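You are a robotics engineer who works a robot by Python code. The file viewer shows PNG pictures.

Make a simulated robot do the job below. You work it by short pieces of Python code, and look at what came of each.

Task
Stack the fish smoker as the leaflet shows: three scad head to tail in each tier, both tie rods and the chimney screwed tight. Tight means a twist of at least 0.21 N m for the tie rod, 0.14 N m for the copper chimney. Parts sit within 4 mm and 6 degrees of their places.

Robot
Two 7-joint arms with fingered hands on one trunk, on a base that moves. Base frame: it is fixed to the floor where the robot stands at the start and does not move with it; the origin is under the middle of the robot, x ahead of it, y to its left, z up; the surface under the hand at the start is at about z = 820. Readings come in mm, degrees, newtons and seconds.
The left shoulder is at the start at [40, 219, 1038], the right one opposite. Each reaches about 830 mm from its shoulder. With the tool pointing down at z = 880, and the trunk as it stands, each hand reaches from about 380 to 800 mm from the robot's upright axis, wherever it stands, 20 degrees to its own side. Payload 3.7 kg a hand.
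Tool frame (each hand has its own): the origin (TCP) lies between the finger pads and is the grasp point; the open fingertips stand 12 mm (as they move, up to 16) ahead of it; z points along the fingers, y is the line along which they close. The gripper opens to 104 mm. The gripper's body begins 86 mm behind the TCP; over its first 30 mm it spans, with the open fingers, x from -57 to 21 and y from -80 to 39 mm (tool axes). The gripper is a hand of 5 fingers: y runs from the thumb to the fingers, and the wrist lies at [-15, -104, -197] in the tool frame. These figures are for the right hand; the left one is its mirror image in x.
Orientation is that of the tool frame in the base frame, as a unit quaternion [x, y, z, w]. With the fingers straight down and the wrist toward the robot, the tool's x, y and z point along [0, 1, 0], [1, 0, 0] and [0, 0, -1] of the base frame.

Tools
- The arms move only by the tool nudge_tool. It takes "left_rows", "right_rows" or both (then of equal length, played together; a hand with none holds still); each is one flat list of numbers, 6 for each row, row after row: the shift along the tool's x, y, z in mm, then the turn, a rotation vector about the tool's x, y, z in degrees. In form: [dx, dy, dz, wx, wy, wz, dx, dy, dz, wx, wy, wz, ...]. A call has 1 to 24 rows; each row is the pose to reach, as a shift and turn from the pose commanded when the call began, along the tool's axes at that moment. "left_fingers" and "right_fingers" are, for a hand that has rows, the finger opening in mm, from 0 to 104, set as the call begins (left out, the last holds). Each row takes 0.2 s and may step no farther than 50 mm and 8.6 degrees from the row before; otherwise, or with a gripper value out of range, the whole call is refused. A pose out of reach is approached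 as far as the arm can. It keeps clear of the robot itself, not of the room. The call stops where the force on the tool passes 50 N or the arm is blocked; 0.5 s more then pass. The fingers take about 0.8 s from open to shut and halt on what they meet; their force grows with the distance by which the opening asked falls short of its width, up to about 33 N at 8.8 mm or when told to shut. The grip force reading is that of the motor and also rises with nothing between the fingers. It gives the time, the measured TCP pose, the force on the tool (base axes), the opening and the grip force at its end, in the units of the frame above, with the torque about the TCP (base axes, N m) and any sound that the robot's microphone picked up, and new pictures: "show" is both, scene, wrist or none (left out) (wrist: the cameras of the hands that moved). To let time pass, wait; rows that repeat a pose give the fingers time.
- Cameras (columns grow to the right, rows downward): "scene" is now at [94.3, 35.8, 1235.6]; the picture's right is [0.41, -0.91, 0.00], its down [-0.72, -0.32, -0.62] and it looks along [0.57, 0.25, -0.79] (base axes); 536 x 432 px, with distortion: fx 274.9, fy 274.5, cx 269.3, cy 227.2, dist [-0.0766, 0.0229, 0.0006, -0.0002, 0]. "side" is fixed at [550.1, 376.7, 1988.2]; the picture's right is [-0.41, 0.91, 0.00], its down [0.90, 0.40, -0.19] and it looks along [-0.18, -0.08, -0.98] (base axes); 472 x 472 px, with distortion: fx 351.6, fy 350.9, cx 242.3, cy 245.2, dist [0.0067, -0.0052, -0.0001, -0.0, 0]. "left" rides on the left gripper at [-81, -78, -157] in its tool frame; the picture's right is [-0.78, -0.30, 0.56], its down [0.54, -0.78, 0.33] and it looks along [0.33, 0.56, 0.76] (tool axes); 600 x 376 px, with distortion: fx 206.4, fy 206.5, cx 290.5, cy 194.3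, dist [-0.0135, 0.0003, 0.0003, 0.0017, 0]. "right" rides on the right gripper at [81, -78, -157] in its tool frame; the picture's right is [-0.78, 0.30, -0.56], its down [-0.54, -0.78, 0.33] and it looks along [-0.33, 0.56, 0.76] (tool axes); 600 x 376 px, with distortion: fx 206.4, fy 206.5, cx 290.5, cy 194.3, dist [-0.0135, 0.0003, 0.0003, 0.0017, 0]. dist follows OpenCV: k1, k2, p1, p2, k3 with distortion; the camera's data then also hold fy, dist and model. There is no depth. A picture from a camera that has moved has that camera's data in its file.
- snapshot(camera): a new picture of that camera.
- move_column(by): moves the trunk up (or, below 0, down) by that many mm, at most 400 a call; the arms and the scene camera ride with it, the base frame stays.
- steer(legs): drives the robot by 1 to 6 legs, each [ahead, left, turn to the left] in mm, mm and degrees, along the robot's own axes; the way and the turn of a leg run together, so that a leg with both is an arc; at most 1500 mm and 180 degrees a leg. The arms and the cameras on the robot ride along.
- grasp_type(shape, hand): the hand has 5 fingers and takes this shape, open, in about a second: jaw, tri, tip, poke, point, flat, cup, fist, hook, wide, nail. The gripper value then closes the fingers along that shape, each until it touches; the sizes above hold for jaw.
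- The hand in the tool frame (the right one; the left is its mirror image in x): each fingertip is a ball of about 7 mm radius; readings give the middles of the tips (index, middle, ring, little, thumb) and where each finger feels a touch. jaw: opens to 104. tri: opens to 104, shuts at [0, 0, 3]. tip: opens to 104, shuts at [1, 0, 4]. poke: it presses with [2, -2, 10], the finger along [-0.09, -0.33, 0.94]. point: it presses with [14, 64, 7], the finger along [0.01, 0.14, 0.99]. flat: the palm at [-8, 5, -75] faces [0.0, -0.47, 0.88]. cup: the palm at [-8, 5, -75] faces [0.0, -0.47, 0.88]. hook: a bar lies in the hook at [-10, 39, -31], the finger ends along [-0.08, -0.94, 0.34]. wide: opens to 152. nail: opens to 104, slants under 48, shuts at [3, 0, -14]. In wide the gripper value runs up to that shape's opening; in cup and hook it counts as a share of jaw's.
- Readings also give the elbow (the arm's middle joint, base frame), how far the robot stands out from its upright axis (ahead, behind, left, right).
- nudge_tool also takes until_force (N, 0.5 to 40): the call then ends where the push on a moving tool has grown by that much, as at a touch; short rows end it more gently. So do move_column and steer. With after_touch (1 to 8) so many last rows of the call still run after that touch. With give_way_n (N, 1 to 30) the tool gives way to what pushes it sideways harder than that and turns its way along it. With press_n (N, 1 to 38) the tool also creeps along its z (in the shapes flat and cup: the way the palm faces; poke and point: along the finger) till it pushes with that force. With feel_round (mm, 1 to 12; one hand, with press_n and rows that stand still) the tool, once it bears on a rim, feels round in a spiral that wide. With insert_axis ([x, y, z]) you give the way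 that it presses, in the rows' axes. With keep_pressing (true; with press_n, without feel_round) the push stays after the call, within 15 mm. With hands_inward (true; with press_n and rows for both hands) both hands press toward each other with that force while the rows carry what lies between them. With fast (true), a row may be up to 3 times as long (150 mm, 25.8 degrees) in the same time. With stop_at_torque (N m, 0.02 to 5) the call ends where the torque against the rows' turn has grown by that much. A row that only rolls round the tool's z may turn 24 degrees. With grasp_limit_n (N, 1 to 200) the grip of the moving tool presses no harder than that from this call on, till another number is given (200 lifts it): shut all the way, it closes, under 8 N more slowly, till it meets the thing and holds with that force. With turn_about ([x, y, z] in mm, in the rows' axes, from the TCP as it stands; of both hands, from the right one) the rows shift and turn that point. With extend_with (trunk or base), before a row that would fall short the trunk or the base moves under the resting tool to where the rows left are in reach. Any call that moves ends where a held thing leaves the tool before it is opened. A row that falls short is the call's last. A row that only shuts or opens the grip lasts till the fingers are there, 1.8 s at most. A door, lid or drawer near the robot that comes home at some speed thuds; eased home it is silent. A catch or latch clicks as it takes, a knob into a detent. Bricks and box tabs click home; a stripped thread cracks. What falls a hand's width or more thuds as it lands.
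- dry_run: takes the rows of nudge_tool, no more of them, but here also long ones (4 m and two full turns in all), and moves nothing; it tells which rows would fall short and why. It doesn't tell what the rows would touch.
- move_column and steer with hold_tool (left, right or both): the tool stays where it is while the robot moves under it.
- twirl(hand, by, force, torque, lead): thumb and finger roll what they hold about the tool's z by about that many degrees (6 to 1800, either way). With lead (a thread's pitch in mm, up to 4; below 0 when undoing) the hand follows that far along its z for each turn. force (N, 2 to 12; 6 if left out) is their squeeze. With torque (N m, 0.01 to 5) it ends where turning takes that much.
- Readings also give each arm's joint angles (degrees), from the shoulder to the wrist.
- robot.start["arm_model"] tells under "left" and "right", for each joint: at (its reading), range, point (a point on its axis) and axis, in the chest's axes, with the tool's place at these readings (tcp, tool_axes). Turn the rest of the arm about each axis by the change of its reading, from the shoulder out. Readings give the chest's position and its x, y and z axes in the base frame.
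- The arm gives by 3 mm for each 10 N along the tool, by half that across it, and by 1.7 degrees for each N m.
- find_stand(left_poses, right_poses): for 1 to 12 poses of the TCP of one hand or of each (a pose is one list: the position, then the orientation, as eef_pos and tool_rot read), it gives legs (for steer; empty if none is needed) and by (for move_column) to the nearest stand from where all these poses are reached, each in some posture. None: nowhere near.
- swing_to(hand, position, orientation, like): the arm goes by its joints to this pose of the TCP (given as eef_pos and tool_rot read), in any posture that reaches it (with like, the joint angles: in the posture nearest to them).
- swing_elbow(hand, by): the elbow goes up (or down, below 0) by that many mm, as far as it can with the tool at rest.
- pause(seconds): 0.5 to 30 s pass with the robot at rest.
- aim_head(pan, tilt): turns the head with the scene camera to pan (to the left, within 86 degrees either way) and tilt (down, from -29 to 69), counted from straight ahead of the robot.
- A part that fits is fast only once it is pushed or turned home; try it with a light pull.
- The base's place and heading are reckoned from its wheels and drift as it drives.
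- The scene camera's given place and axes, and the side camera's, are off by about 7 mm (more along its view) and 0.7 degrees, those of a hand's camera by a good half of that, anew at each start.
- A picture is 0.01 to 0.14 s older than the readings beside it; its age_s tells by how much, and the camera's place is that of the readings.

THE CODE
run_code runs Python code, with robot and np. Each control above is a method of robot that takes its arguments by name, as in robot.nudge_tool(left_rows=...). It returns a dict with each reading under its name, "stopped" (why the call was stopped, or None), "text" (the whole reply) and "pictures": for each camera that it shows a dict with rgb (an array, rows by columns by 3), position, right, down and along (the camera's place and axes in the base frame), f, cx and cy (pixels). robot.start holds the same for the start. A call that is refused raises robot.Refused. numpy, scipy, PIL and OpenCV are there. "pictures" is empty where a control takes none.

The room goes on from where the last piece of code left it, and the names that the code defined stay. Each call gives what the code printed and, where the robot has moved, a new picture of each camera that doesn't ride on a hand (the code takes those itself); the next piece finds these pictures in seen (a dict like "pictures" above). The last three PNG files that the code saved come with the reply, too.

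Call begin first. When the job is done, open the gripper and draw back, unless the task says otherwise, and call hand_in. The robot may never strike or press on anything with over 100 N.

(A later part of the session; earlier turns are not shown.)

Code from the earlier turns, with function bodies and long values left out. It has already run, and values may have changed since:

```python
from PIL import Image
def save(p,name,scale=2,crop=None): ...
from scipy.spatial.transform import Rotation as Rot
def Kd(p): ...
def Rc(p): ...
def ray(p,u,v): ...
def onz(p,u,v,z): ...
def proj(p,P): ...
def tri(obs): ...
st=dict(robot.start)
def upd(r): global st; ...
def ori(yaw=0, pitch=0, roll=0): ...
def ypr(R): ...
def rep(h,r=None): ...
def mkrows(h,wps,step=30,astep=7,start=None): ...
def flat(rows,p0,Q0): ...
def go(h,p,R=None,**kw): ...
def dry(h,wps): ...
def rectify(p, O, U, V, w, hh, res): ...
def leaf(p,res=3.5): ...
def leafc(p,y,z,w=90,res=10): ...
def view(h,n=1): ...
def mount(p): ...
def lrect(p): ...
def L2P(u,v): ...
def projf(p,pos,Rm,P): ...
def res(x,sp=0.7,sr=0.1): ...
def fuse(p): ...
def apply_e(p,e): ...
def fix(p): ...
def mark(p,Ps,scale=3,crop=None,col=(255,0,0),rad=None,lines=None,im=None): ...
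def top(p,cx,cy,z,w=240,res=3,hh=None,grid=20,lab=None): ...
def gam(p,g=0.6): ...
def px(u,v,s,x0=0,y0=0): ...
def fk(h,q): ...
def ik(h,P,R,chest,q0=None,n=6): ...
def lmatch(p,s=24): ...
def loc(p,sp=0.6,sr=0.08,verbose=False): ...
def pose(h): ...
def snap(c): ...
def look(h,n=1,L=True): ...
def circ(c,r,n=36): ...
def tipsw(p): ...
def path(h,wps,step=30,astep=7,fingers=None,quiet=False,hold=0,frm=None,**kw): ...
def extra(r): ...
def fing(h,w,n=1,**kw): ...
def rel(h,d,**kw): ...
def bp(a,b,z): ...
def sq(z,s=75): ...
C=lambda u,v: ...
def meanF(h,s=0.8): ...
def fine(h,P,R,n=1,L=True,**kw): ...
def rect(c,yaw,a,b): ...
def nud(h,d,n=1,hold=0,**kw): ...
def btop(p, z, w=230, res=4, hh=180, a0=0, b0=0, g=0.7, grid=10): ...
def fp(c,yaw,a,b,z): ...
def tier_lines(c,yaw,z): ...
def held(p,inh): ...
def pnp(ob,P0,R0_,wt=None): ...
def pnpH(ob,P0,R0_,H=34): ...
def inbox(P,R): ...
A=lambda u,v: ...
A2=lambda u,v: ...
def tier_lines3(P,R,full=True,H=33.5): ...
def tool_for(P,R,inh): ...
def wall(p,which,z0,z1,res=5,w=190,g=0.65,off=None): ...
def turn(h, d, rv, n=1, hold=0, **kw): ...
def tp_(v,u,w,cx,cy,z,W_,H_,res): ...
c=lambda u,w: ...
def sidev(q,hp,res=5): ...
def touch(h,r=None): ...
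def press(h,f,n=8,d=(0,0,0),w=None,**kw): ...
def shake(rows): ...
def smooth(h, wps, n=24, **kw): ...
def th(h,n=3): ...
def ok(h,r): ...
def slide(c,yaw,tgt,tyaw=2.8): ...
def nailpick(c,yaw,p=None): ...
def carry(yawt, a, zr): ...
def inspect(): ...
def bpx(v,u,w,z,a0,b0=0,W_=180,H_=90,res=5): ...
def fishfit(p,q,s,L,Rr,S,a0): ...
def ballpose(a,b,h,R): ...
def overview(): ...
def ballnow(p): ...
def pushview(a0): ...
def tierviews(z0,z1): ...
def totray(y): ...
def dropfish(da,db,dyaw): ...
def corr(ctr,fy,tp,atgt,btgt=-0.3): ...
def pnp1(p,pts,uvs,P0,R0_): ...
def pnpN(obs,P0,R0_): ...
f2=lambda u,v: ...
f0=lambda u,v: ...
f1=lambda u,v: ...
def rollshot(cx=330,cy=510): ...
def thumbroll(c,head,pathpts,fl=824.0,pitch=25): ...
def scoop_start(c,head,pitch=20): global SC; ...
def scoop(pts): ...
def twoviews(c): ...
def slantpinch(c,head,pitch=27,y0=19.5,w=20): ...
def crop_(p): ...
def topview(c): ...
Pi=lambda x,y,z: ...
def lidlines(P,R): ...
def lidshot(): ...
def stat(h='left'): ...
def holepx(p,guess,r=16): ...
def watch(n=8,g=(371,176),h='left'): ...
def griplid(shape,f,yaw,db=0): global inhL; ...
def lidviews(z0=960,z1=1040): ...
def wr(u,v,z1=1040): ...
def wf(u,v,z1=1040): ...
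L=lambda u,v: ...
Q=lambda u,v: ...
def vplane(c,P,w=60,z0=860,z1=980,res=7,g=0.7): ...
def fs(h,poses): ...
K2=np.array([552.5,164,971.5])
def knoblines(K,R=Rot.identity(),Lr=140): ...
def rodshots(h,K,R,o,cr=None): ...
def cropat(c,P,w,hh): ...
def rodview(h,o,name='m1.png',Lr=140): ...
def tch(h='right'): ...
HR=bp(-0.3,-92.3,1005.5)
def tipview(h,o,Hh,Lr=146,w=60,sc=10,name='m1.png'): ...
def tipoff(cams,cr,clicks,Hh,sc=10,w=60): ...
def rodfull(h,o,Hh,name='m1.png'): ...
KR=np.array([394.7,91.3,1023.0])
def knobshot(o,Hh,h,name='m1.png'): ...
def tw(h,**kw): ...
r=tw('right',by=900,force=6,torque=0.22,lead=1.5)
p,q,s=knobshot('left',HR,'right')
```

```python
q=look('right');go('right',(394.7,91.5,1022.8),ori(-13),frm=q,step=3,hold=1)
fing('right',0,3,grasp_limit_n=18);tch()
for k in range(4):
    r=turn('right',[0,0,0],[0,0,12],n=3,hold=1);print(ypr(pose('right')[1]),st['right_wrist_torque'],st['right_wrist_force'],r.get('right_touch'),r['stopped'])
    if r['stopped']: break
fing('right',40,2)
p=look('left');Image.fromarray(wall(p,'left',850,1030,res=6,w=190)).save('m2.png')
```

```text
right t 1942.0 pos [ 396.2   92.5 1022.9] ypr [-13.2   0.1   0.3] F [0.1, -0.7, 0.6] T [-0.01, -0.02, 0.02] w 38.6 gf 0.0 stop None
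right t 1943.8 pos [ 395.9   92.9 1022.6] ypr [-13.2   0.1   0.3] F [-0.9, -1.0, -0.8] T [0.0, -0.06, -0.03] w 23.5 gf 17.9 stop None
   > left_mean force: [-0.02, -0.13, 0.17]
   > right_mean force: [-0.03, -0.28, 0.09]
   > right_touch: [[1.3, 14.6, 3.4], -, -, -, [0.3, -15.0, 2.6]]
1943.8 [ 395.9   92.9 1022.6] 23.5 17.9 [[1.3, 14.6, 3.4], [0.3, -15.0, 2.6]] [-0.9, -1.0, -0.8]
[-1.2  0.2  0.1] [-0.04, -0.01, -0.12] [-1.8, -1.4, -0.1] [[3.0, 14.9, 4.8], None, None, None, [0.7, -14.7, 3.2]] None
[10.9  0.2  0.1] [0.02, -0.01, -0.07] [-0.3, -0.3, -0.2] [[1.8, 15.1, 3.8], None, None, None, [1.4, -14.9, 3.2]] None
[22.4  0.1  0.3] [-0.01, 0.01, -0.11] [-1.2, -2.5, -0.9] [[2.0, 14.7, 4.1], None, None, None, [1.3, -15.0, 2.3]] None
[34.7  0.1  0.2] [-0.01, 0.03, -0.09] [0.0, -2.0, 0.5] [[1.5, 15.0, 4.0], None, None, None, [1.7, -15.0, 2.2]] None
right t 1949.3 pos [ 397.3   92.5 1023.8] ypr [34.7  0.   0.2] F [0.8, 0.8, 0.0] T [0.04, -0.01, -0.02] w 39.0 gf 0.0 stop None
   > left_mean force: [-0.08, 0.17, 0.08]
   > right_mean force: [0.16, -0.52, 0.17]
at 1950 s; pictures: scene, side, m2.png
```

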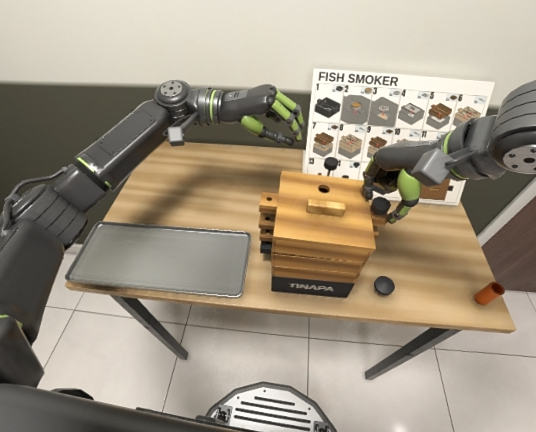

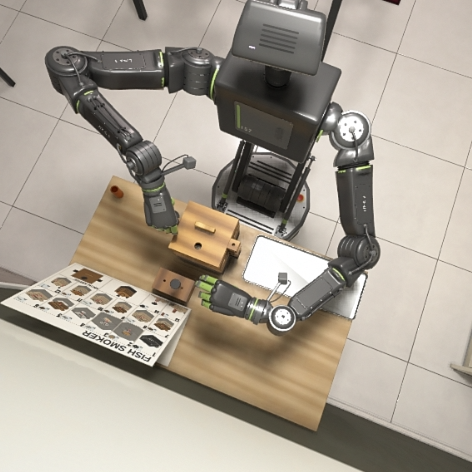

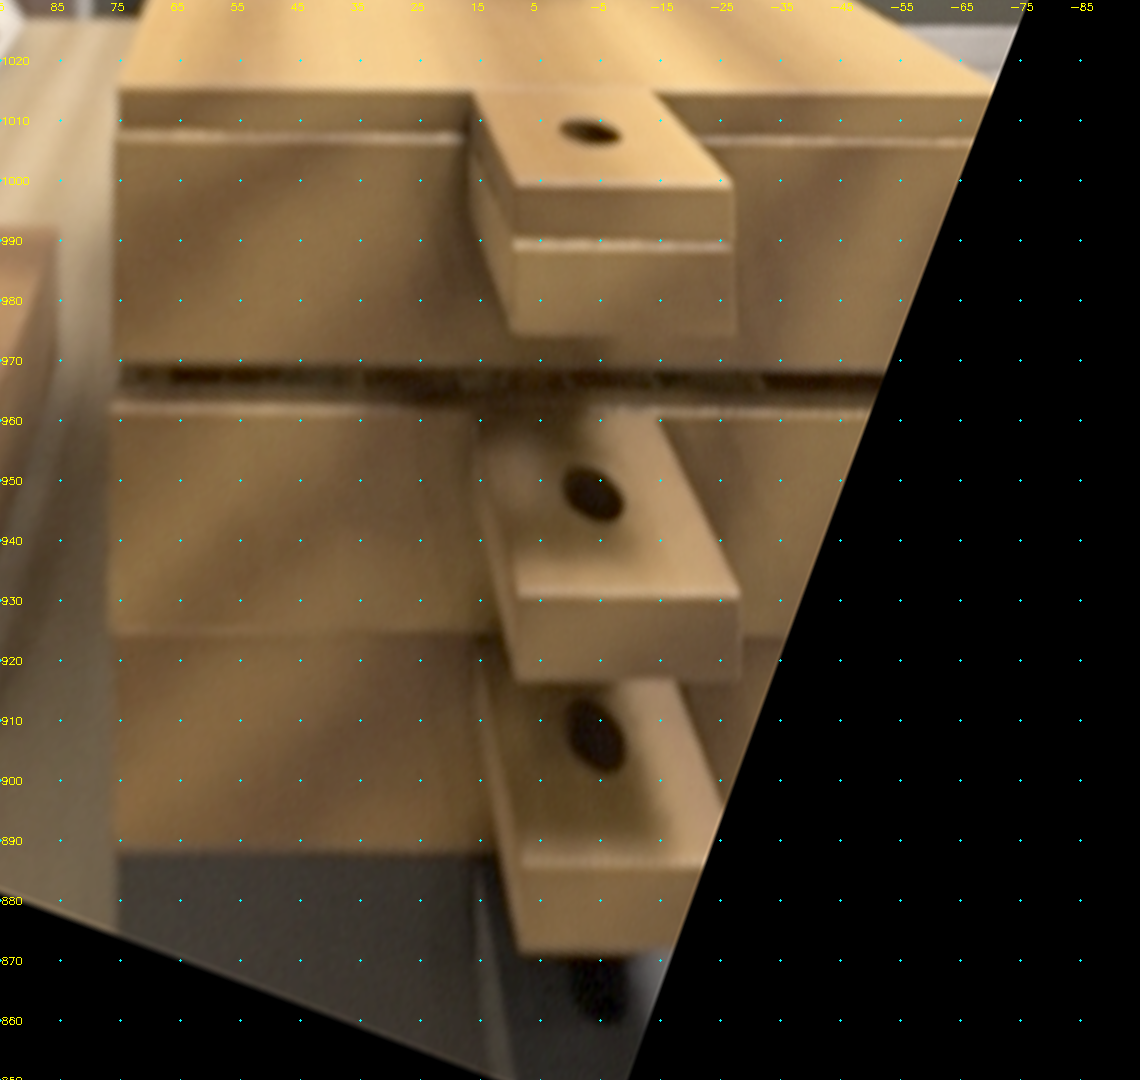

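```python
def stroke(h,Kc,y0,y1,f=18,openw=40,seg=15,**kw):
    q=look(h);go(h,Kc,ori(y0),frm=q,step=10,astep=8,hold=1,quiet=True)
    q=look(h)
    if np.linalg.norm(q['tp']-Kc)>0.9: go(h,Kc,ori(y0),frm=q,hold=1,quiet=True)
    r=upd(robot.nudge_tool(**{h+'_rows':[0.]*18,h+'_fingers':0.},grasp_limit_n=f))
    n=int(round(abs(y1-y0)/seg));T=[]
    for k in range(n):
        r=turn(h,[0,0,0],[0,0,(y1-y0)/n],n=3,hold=1,**kw);T.append(st[h+'_wrist_torque'][2])
        if r['stopped']: break
    print(st['time_s'],'yaw',ypr(pose(h)[1])[0],'Tz',T,'F',st[h+'_wrist_force'],[x for x in (r.get(h+'_touch') or []) if x is not None],r['stopped'])
    r2=upd(robot.nudge_tool(**{h+'_rows':[0.]*12,h+'_fingers':float(openw)}))
    return r
ims=[]
for k in range(3):
    stroke('right',np.array([394.7,91.5,1023.2]),-15,45)
    p=look('left');ims.append(wall(p,'left',915,1025,res=4,w=190))
Image.fromarray(np.vstack(ims)).save('m2.png')
```

```text
1959.1 yaw 44.97047951727501 Tz [-0.08, -0.07, -0.05, -0.11] F [2.1, -0.7, 0.9] [[1.8, 14.4, 4.2], [1.8, -13.8, 3.2]] None
1971.0 yaw 44.82190939451633 Tz [-0.07, -0.08, -0.06, -0.03] F [2.2, 0.6, 0.3] [[-0.3, 14.7, 4.1], [-0.3, -15.1, 2.0]] None
1982.4 yaw 45.07700104085764 Tz [-0.09, -0.07, -0.08, -0.04] F [0.0, -2.2, -0.1] [[1.1, 16.0, 4.2], [1.1, -13.8, 3.6]] None
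at 1984 s; pictures: scene, side, m2.png
```

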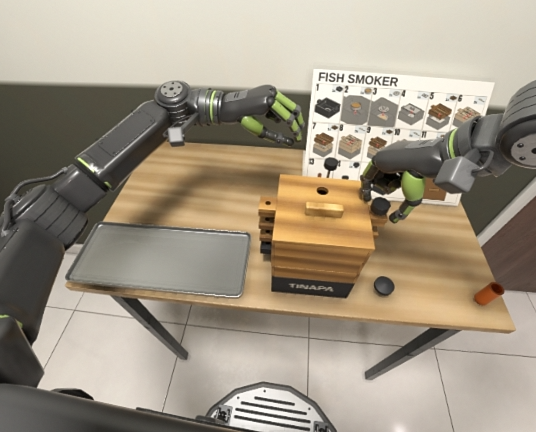

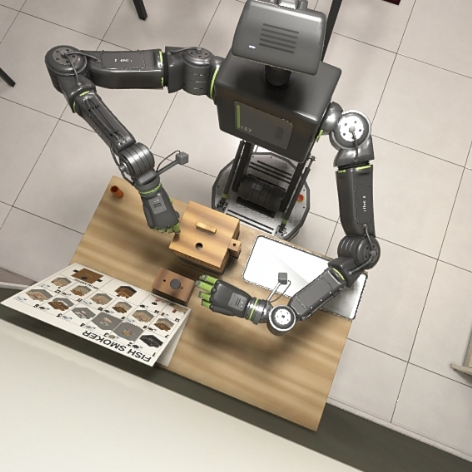

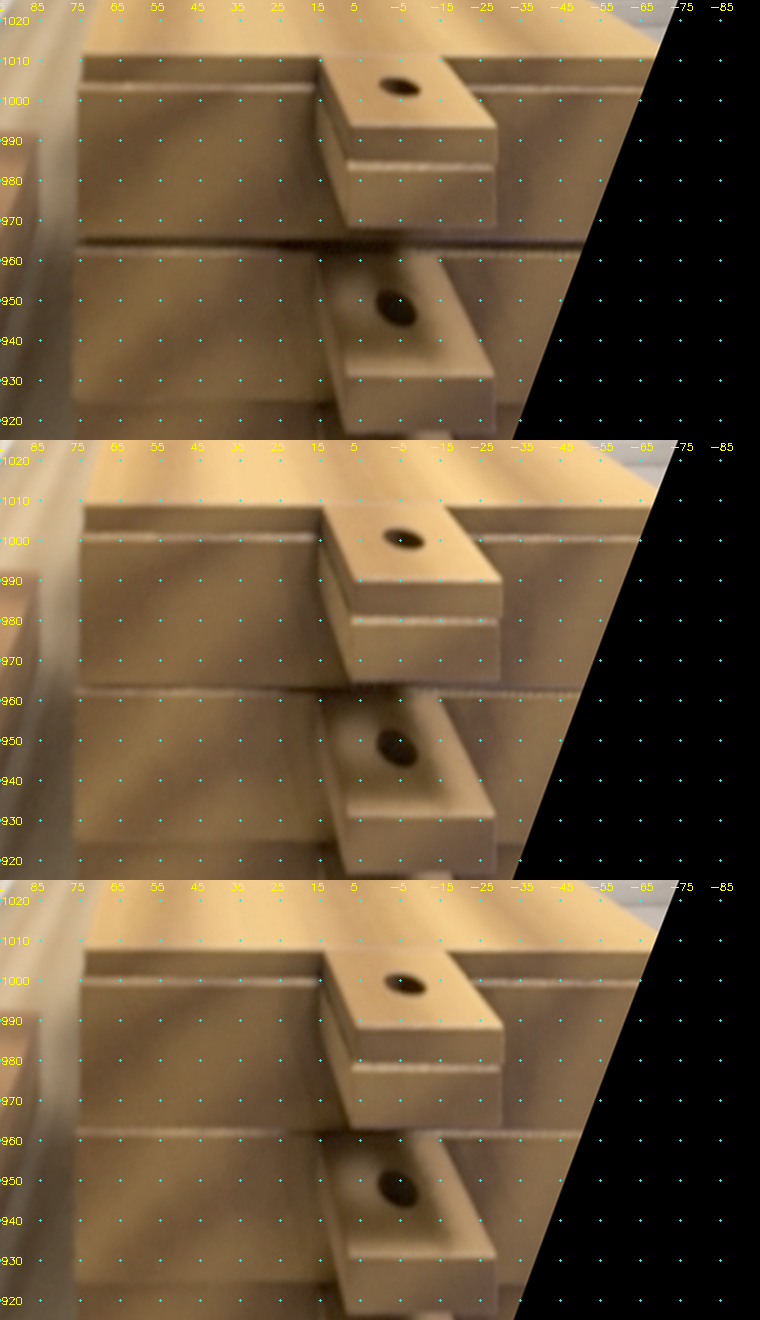

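```python
stroke('right',np.array([394.7,91.5,1023.2]),-15,45)
nud('right',[0,0,45],n=4)
go('right',(400,20,1085),ori(55,15))
p=look('left');q=look('right');s=loc(fix(snap('scene')),3,0.3)
Image.fromarray(wall(p,'left',850,1030,res=6,w=190)).save('m2.png');save(s,'m1.png',6,crop=(240,150,420,310));save(q,'m3.png',3,crop=(0,60,350,376))
```

```text
1993.8 yaw 45.183319392940966 Tz [-0.04, -0.01, -0.04, -0.02] F [1.7, 0.4, 0.1] [[2.1, 15.0, 4.1], [-2.3, -14.0, 1.7]] None
right t 1997.7 pos [ 400.6   17.4 1085.4] ypr [54.8 15.   0.1] F [0.2, 1.0, 0.2] T [0.0, 0.03, -0.01] w 41.5 gf 0.0 stop None
at 1999 s; pictures: scene, side, m2.png, m1.png, m3.png
```

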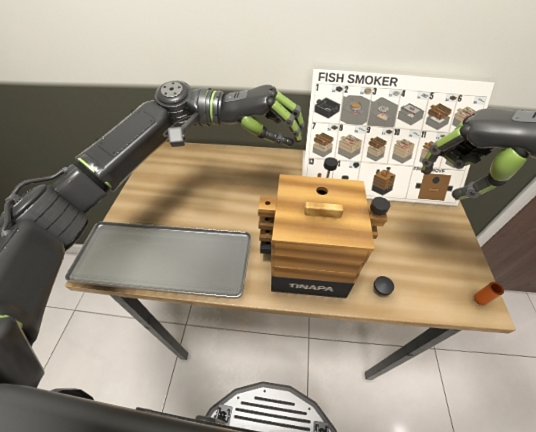

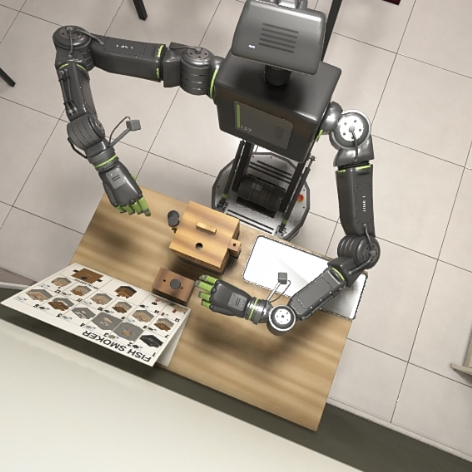

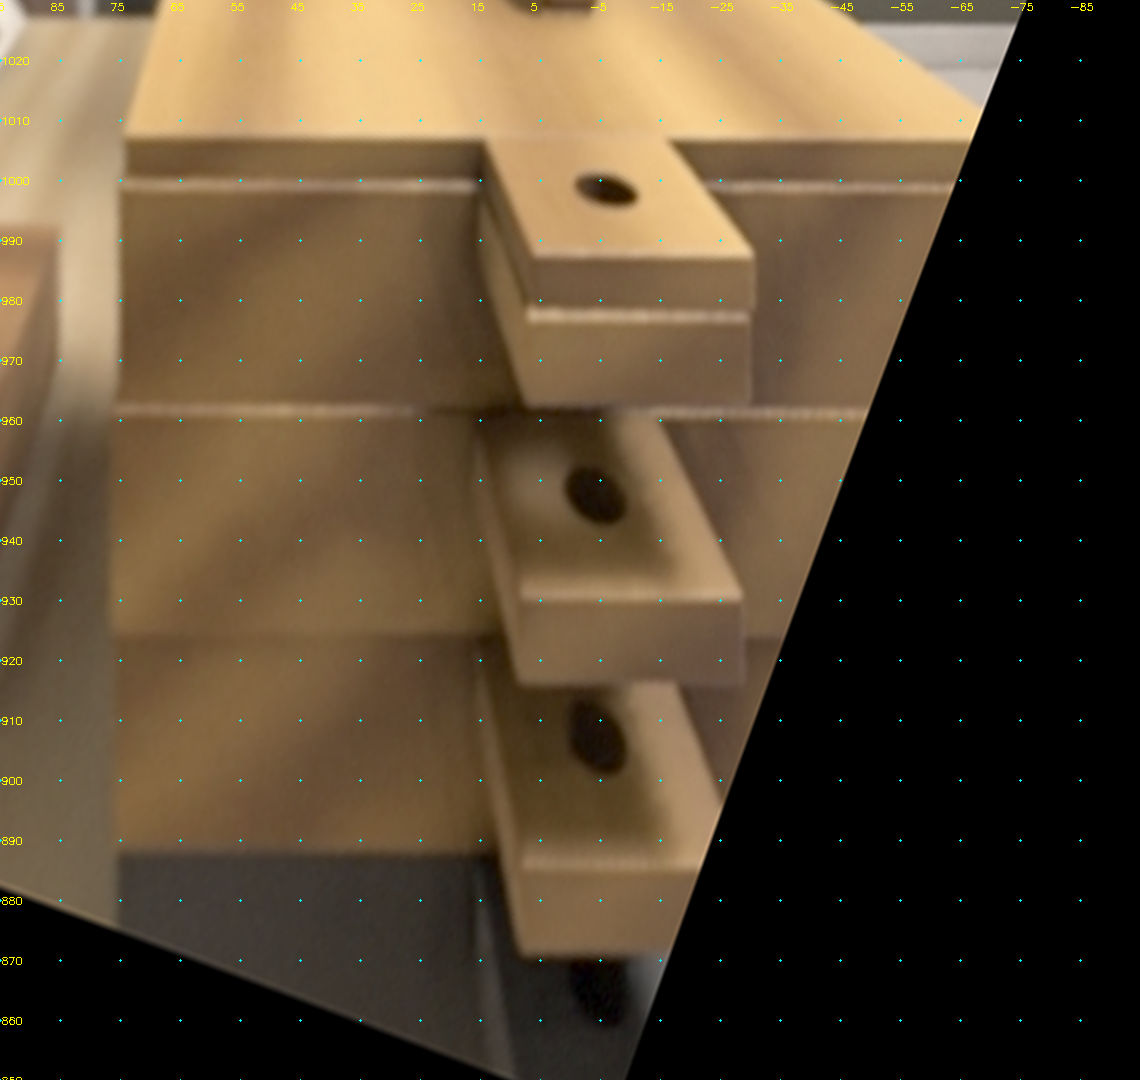

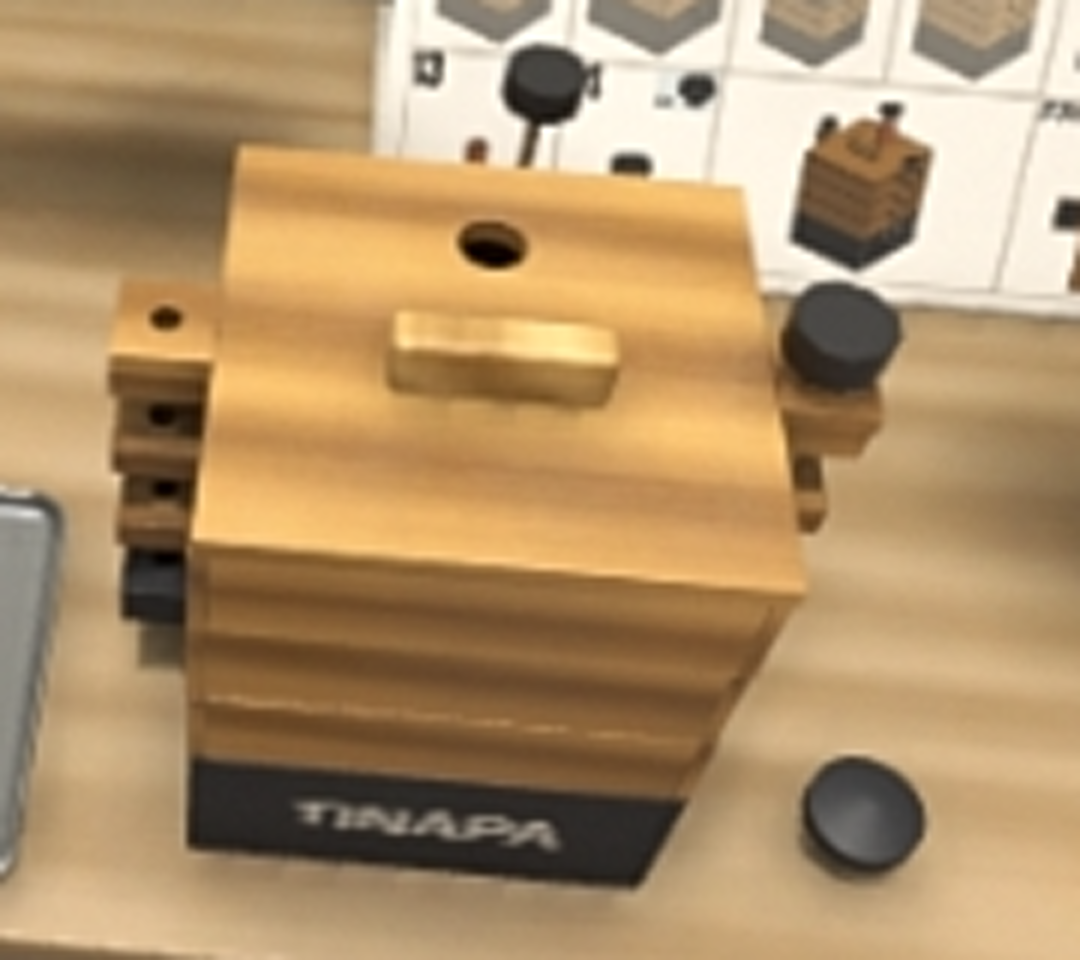

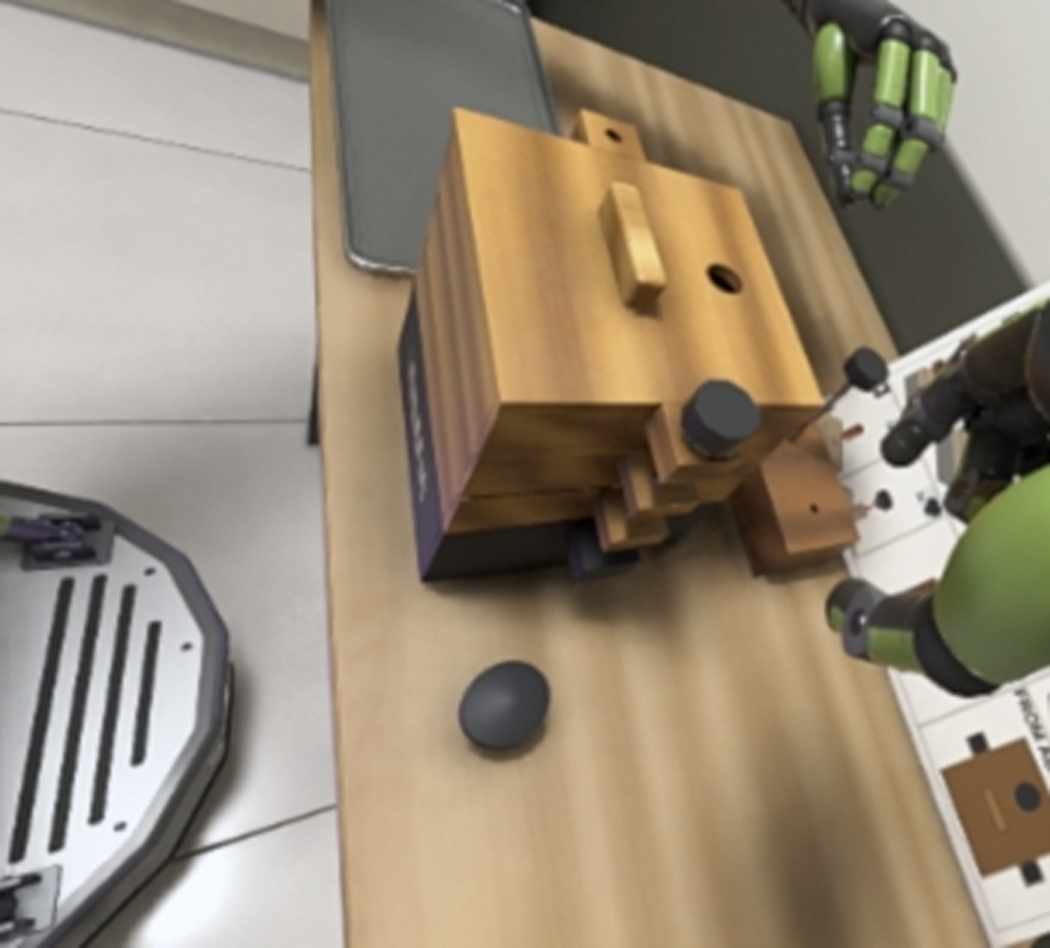

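```python
go('right',(540,-70,1030),ori(62,45),fingers=5)
dry('left',[((560,240,1060),ori(-40,20)),(K2+[0,0,60],ori(0)),(K2+[0,0,2],ori(0)),(K2+[0,0,70],ori(0)),((510,230,1176),ori(0)),(bp(-0.8,92.5,1176),ori(0)),(bp(-0.8,92.5,1020),ori(0))])
```

```text
right t 2001.1 pos [ 541.1  -67.4 1031.2] ypr [62.3 45.3  0. ] F [-0.1, 0.3, -0.7] T [-0.03, 0.0, 0.03] w 3.6 gf 0.1 stop None
every row is in reach
left fingertips at the last pose, as now bent (base frame): [[395.0, 264.0, 1016.0], [395.0, 282.0, 1016.0], [378.0, 298.0, 1076.0], [377.0, 309.0, 1082.0], [375.0, 273.0, 1017.0]]
at 2001 s; pictures: scene, side
```

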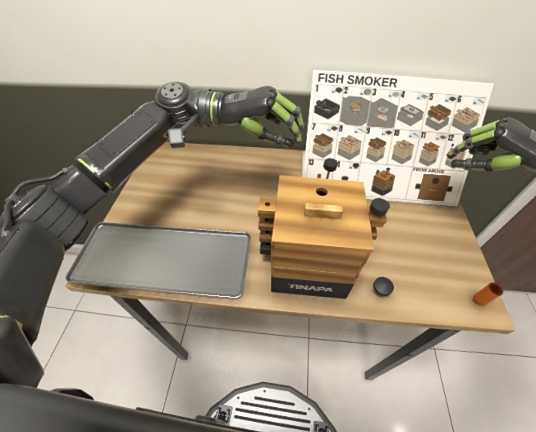

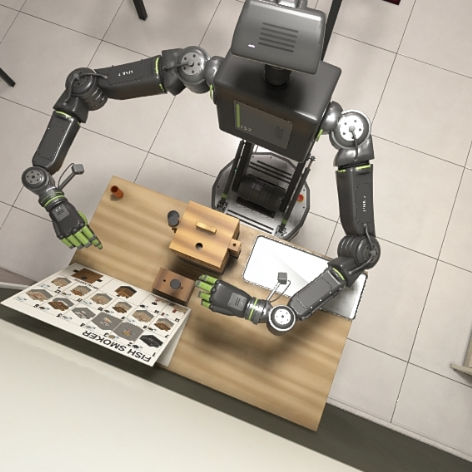

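```python
path('left',[((560,240,1075),ori(-40,20)),(K2+[0,0,70],ori(0))],fingers=48)
p=fine('left',K2+[0,0,30],ori(0));q=look('right')
Image.fromarray(np.hstack([mark(p,tipsw(p)[[0,1,4]],scale=4,crop=(200,120,400,320),rad=7,lines=knoblines(K2)),mark(q,tipsw(p)[[0,1,4]],scale=5,crop=cropat(q,K2,160,160),rad=7,lines=knoblines(K2))])).save('m1.png')
print(st['left_joint angles'])
```

```text
left t 2005.5 pos [ 552.1  163.8 1040. ] ypr [-0.3 -0.1  0.2] F [-0.2, 0.1, 0.1] T [-0.03, 0.0, 0.03] w 47.4 gf 0.0 stop None
at [ 552.7  163.9 1001.8] [ 0.3  0.  -0. ]
[109.9, 3.4, -108.5, 75.1, 77.2, -67.3, 77.4]
at 2008 s; pictures: scene, side, m1.png
```

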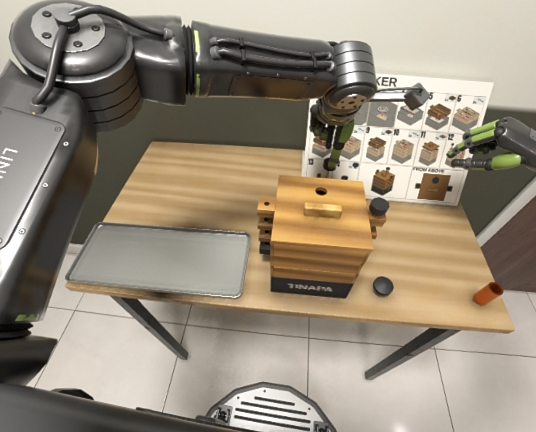

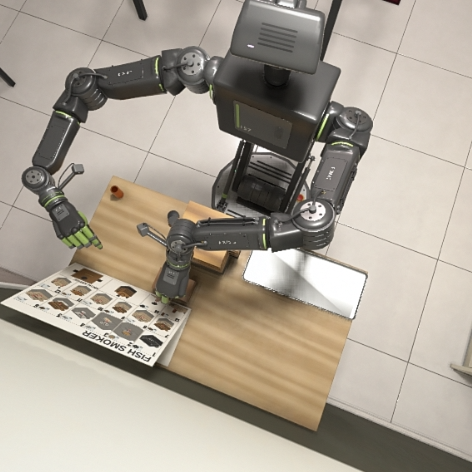

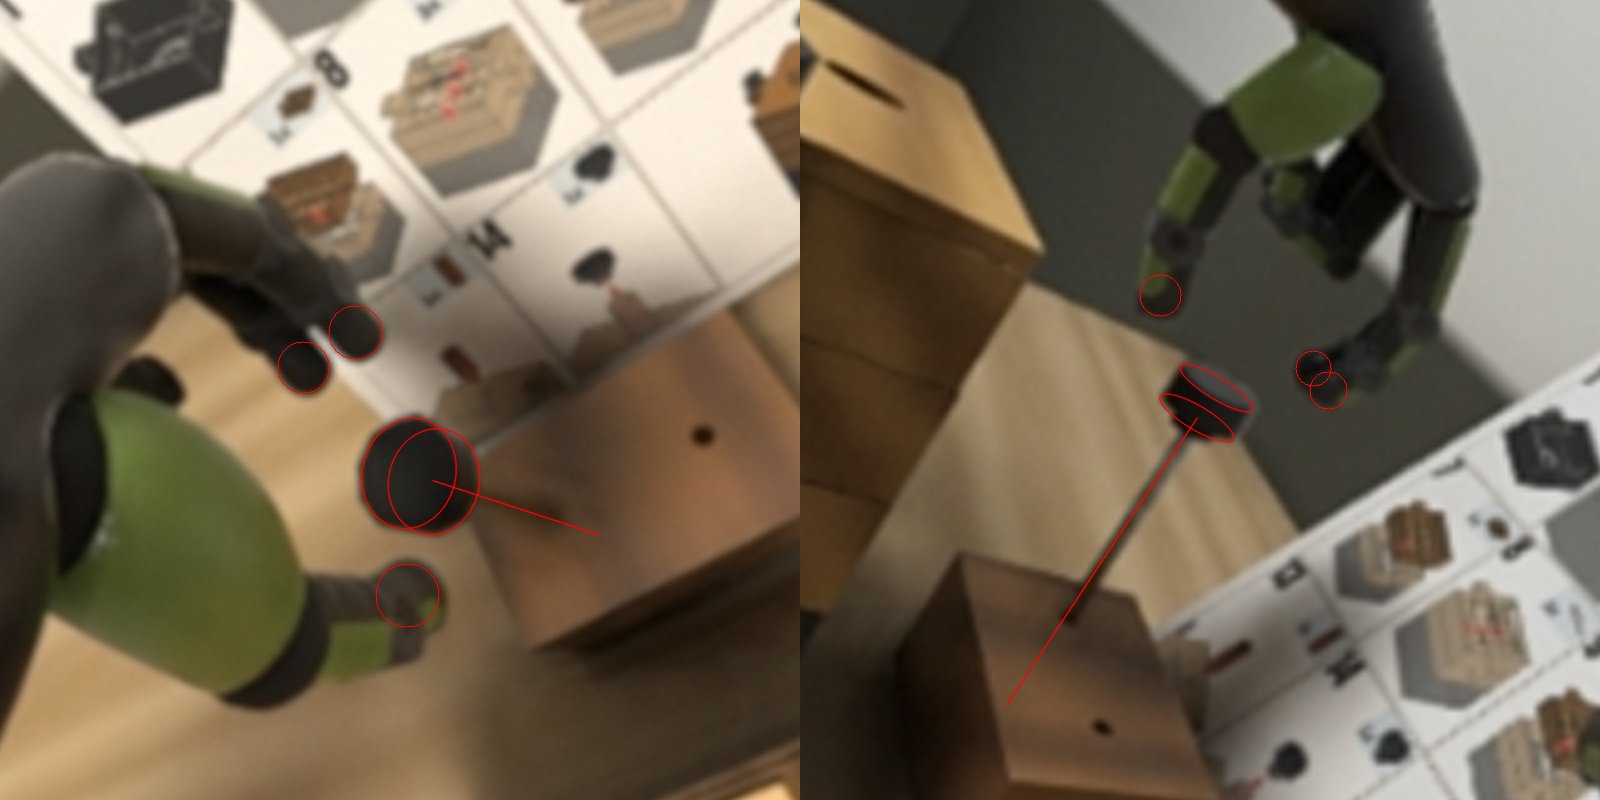

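```python
go('left',(554,165.3,973.8),ori(0),frm=p,step=8,hold=1)
fing('left',0,3,grasp_limit_n=14);tch('left')
p0=look('left');inhR=(np.array([0,0.5,2.5]),p0['tR'].inv())
nud('left',[1,1,22],n=6,hold=1);tch('left')
for k in range(2):
    nud('left',[0,0,-15],n=3);nud('left',[0,0,15],n=3);nud('left',[0,0,-15],n=3);nud('left',[0,0,15],n=3,hold=2);tch('left')
p,q=rodview('left','right','m2.png',146)
```

```text
left t 2009.3 pos [553.8 165.7 973.5] ypr [-0.3 -0.   0. ] F [1.0, -0.3, -0.3] T [-0.01, -0.02, -0.01] w 47.4 gf 0.0 stop None
left t 2011.4 pos [553.6 165.7 973.3] ypr [-0.3 -0.   0. ] F [1.2, 0.7, -0.2] T [0.06, -0.05, -0.02] w 24.1 gf 10.3 stop None
   > left_mean force: [0.23, 0.0, 0.13]
   > left_touch: [[-6.1, 14.1, 4.5], [5.2, 13.2, 3.5], -, -, [-0.9, -14.2, 2.8]]
   > right_mean force: [-0.07, 0.04, -0.01]
2011.4 [553.6 165.7 973.3] 24.1 10.3 [[-6.1, 14.1, 4.5], [5.2, 13.2, 3.5], [-0.9, -14.2, 2.8]] [1.2, 0.7, -0.2]
2013.5 [556.  166.3 994.9] 23.2 10.0 [[-6.6, 13.5, 4.4], [7.0, 13.8, 4.4], [-1.3, -14.3, 2.5]] [-0.2, -0.1, 0.0]
2017.8 [554.4 165.6 994.8] 23.1 12.8 [[-6.4, 14.2, 4.3], [6.2, 12.7, 3.8], [-1.4, -14.9, 3.4]] [-1.1, 0.4, -0.1]
2022.0 [555.2 166.8 995.4] 23.1 13.3 [[-5.9, 14.5, 4.3], [5.8, 12.1, 4.2], [-1.1, -15.6, 3.6]] [0.6, 1.1, -0.4]
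(228, 152, 408, 332) (106, 100, 286, 280)
at 2023 s; pictures: scene, side, m2.png
```

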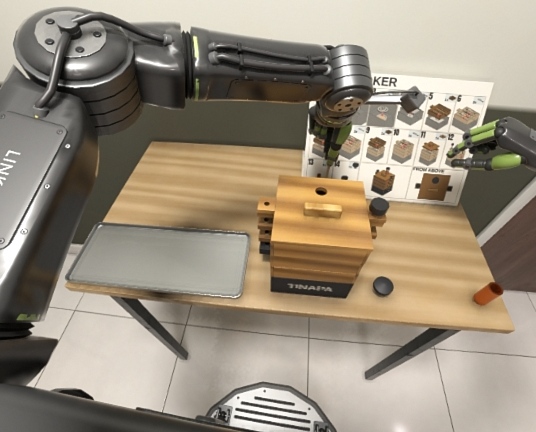

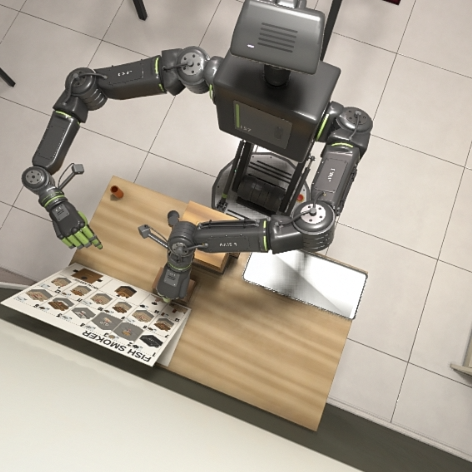

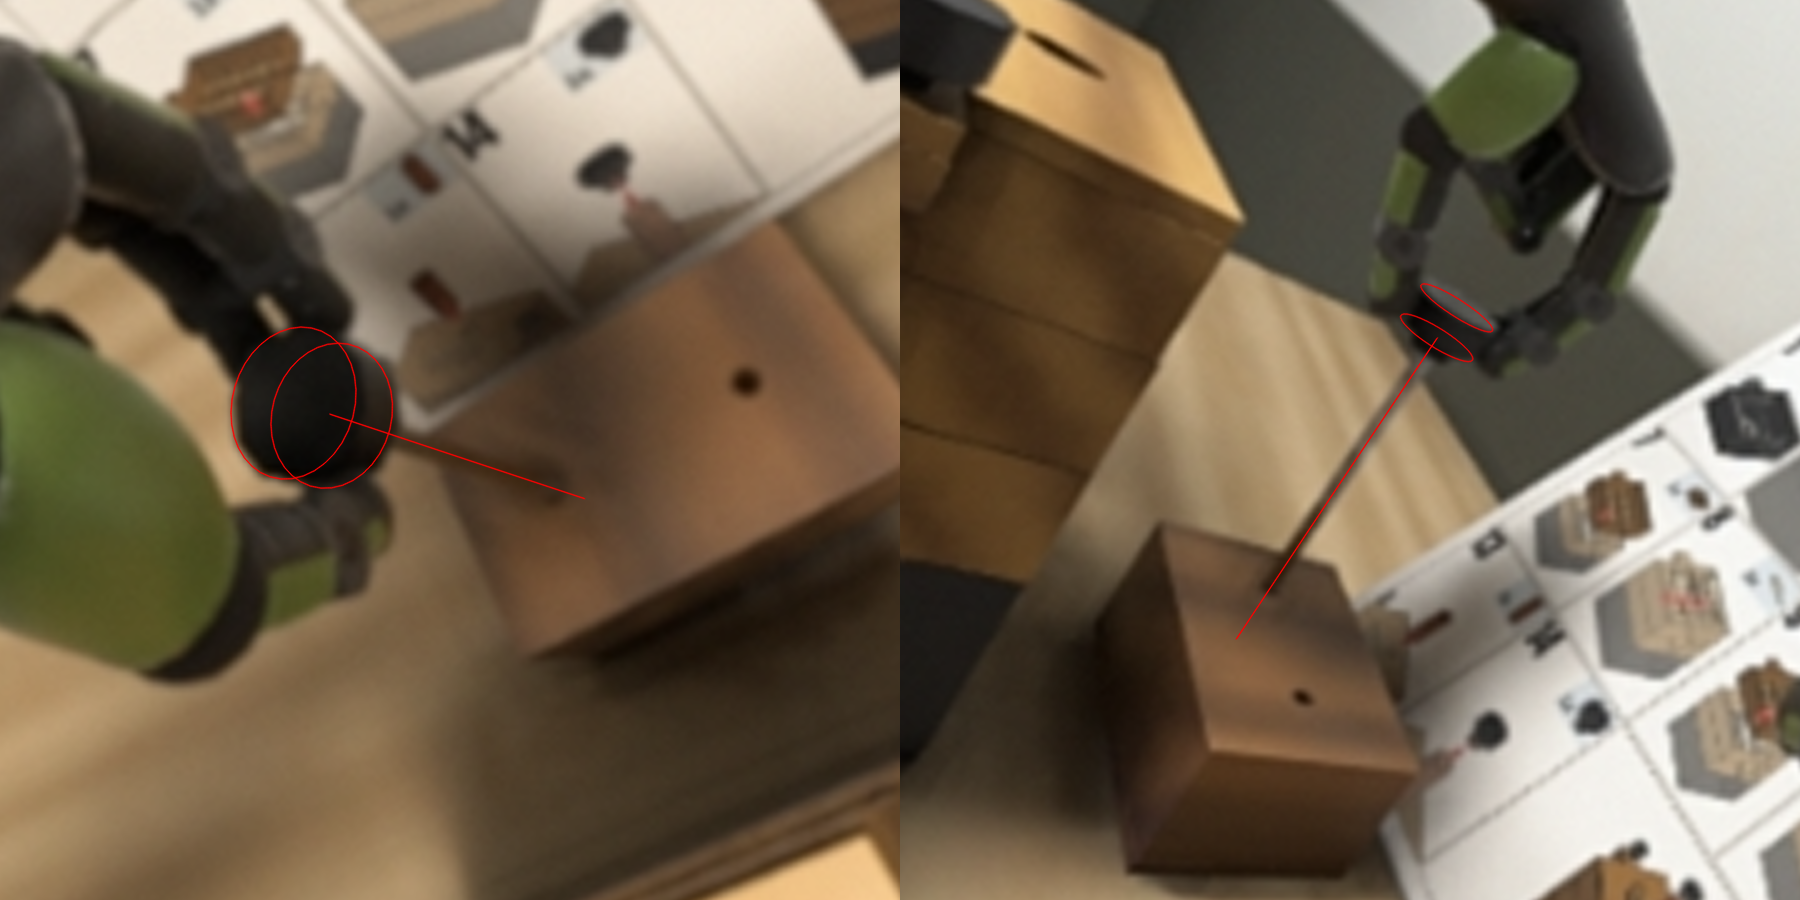

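```python
HL=bp(-1.2,91.8,1005.5)
r=nud('left',[0,0,42],n=10,hold=1);tch('left')
for k in range(2):
    r=nud('left',[-15,35,70],n=16,hold=1);tch('left')
    if r['stopped']: raise SystemExit
path('right',[((510,-20,1075),ori(66,45)),((490,65,1075),ori(72,45))],step=12,hold=1);tch('left')
p,q=rodview('left','right','m2.png',146)
```

```text
2025.5 [ 554.3  164.8 1036.1] 22.6 10.1 [[-5.9, 13.9, 4.0], [6.1, 13.9, 4.0], [0.1, -15.2, 3.2]] [0.1, 0.2, -1.4]
2029.0 [ 540.3  202.1 1107.7] 22.8 10.0 [[-7.0, 14.0, 3.7], [5.3, 13.0, 4.1], [-0.9, -13.8, 2.7]] [-0.8, 0.4, 1.2]
2032.6 [ 525.6  237.  1177.5] 22.5 9.9 [[-7.5, 14.3, 3.3], [6.3, 13.4, 4.1], [-0.4, -15.0, 2.5]] [1.2, 1.1, -0.6]
right t 2035.9 pos [ 490.1   64.4 1073.8] ypr [72.  44.8  0.2] F [-0.4, -0.1, -0.6] T [-0.02, -0.06, 0.02] w 3.6 gf 0.1 stop None
   > left_touch: [[-6.7, 13.9, 4.3], [5.9, 12.7, 3.6], -, -, [-0.9, -14.6, 3.2]]
2035.9 [ 525.7  236.8 1177.5] 22.5 9.6 [[-6.7, 13.9, 4.3], [5.9, 12.7, 3.6], [-0.9, -14.6, 3.2]] [0.3, 0.1, -0.2]
(228, 152, 408, 332) (189, 65, 369, 245)
at 2037 s; pictures: scene, side, m2.png
```

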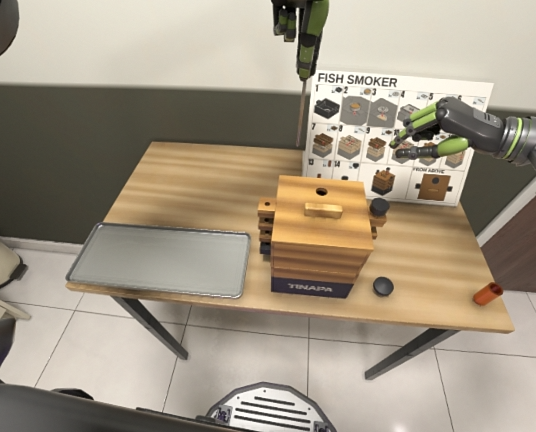

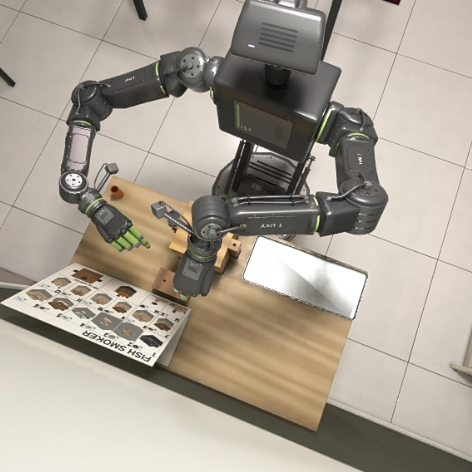

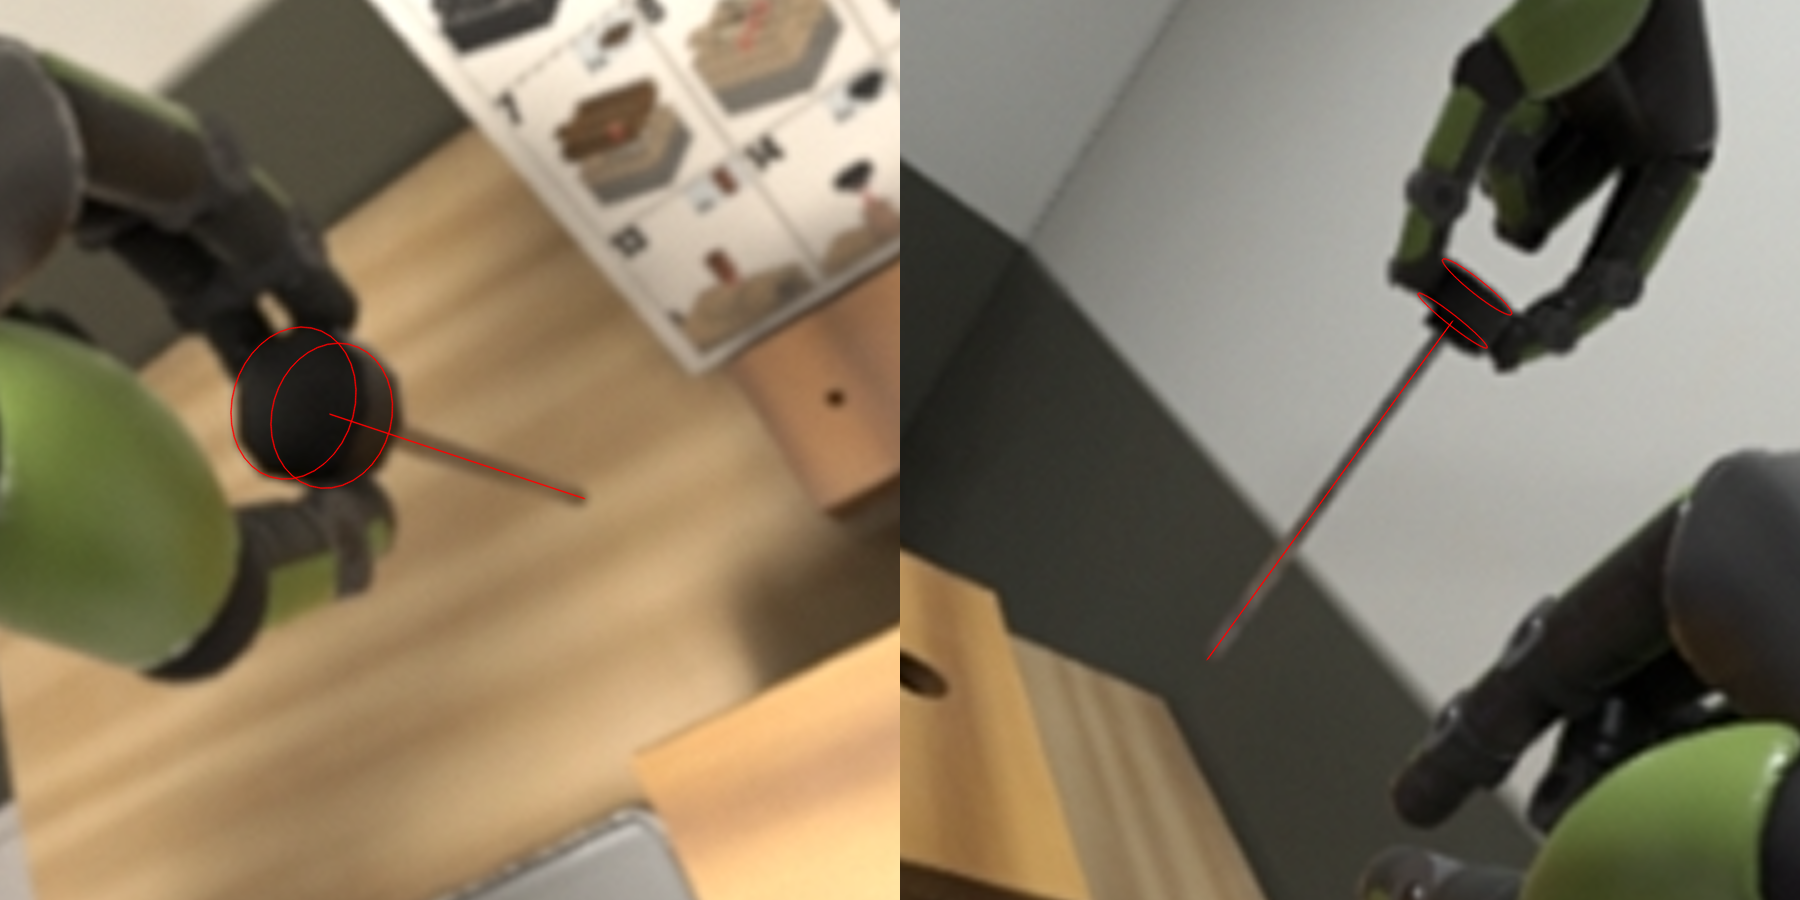

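```python
Pt,Rt=tool_for(HL+[0,0,146+22],Rot.identity(),inhR);print(Pt)
go('left',Pt,Rt,frm=p,step=5,hold=1);tch('left')
p=look('left');Pt,Rt=tool_for(HL+[0,0,146+8],Rot.identity(),inhR)
go('left',Pt,Rt,frm=p,step=3,hold=1,until_force=2.5)
cams,cr=tipview('left','right',HL)
```

```text
[ 384.1  275.3 1176. ]
left t 2043.5 pos [ 384.7  276.6 1174.8] ypr [-0.3 -0.1 -0.1] F [0.3, 0.3, -0.2] T [-0.01, -0.01, 0.0] w 22.5 gf 9.6 stop None
   > left_touch: [[-6.8, 13.4, 3.9], [6.0, 13.0, 4.1], -, -, [-1.1, -15.2, 3.0]]
2043.5 [ 384.7  276.6 1174.8] 22.5 9.6 [[-6.8, 13.4, 3.9], [6.0, 13.0, 4.1], [-1.1, -15.2, 3.0]] [0.3, 0.3, -0.2]
left t 2045.4 pos [ 383.9  276.2 1162.4] ypr [-0.3 -0.2 -0. ] F [-0.7, 0.2, -0.2] T [-0.05, -0.01, 0.03] w 22.5 gf 10.0 stop None
   > left_touch: [[-6.4, 13.8, 3.5], [6.3, 13.7, 3.8], -, -, [-1.1, -14.9, 2.8]]
tip model [ 383.8  274.9 1014.5] [-0.8 -0.4  9. ]
[(314, 220, 374, 280), (130, 124, 190, 184), (236, 170, 296, 230)]
at 2046 s; pictures: scene, side, m1.png
```

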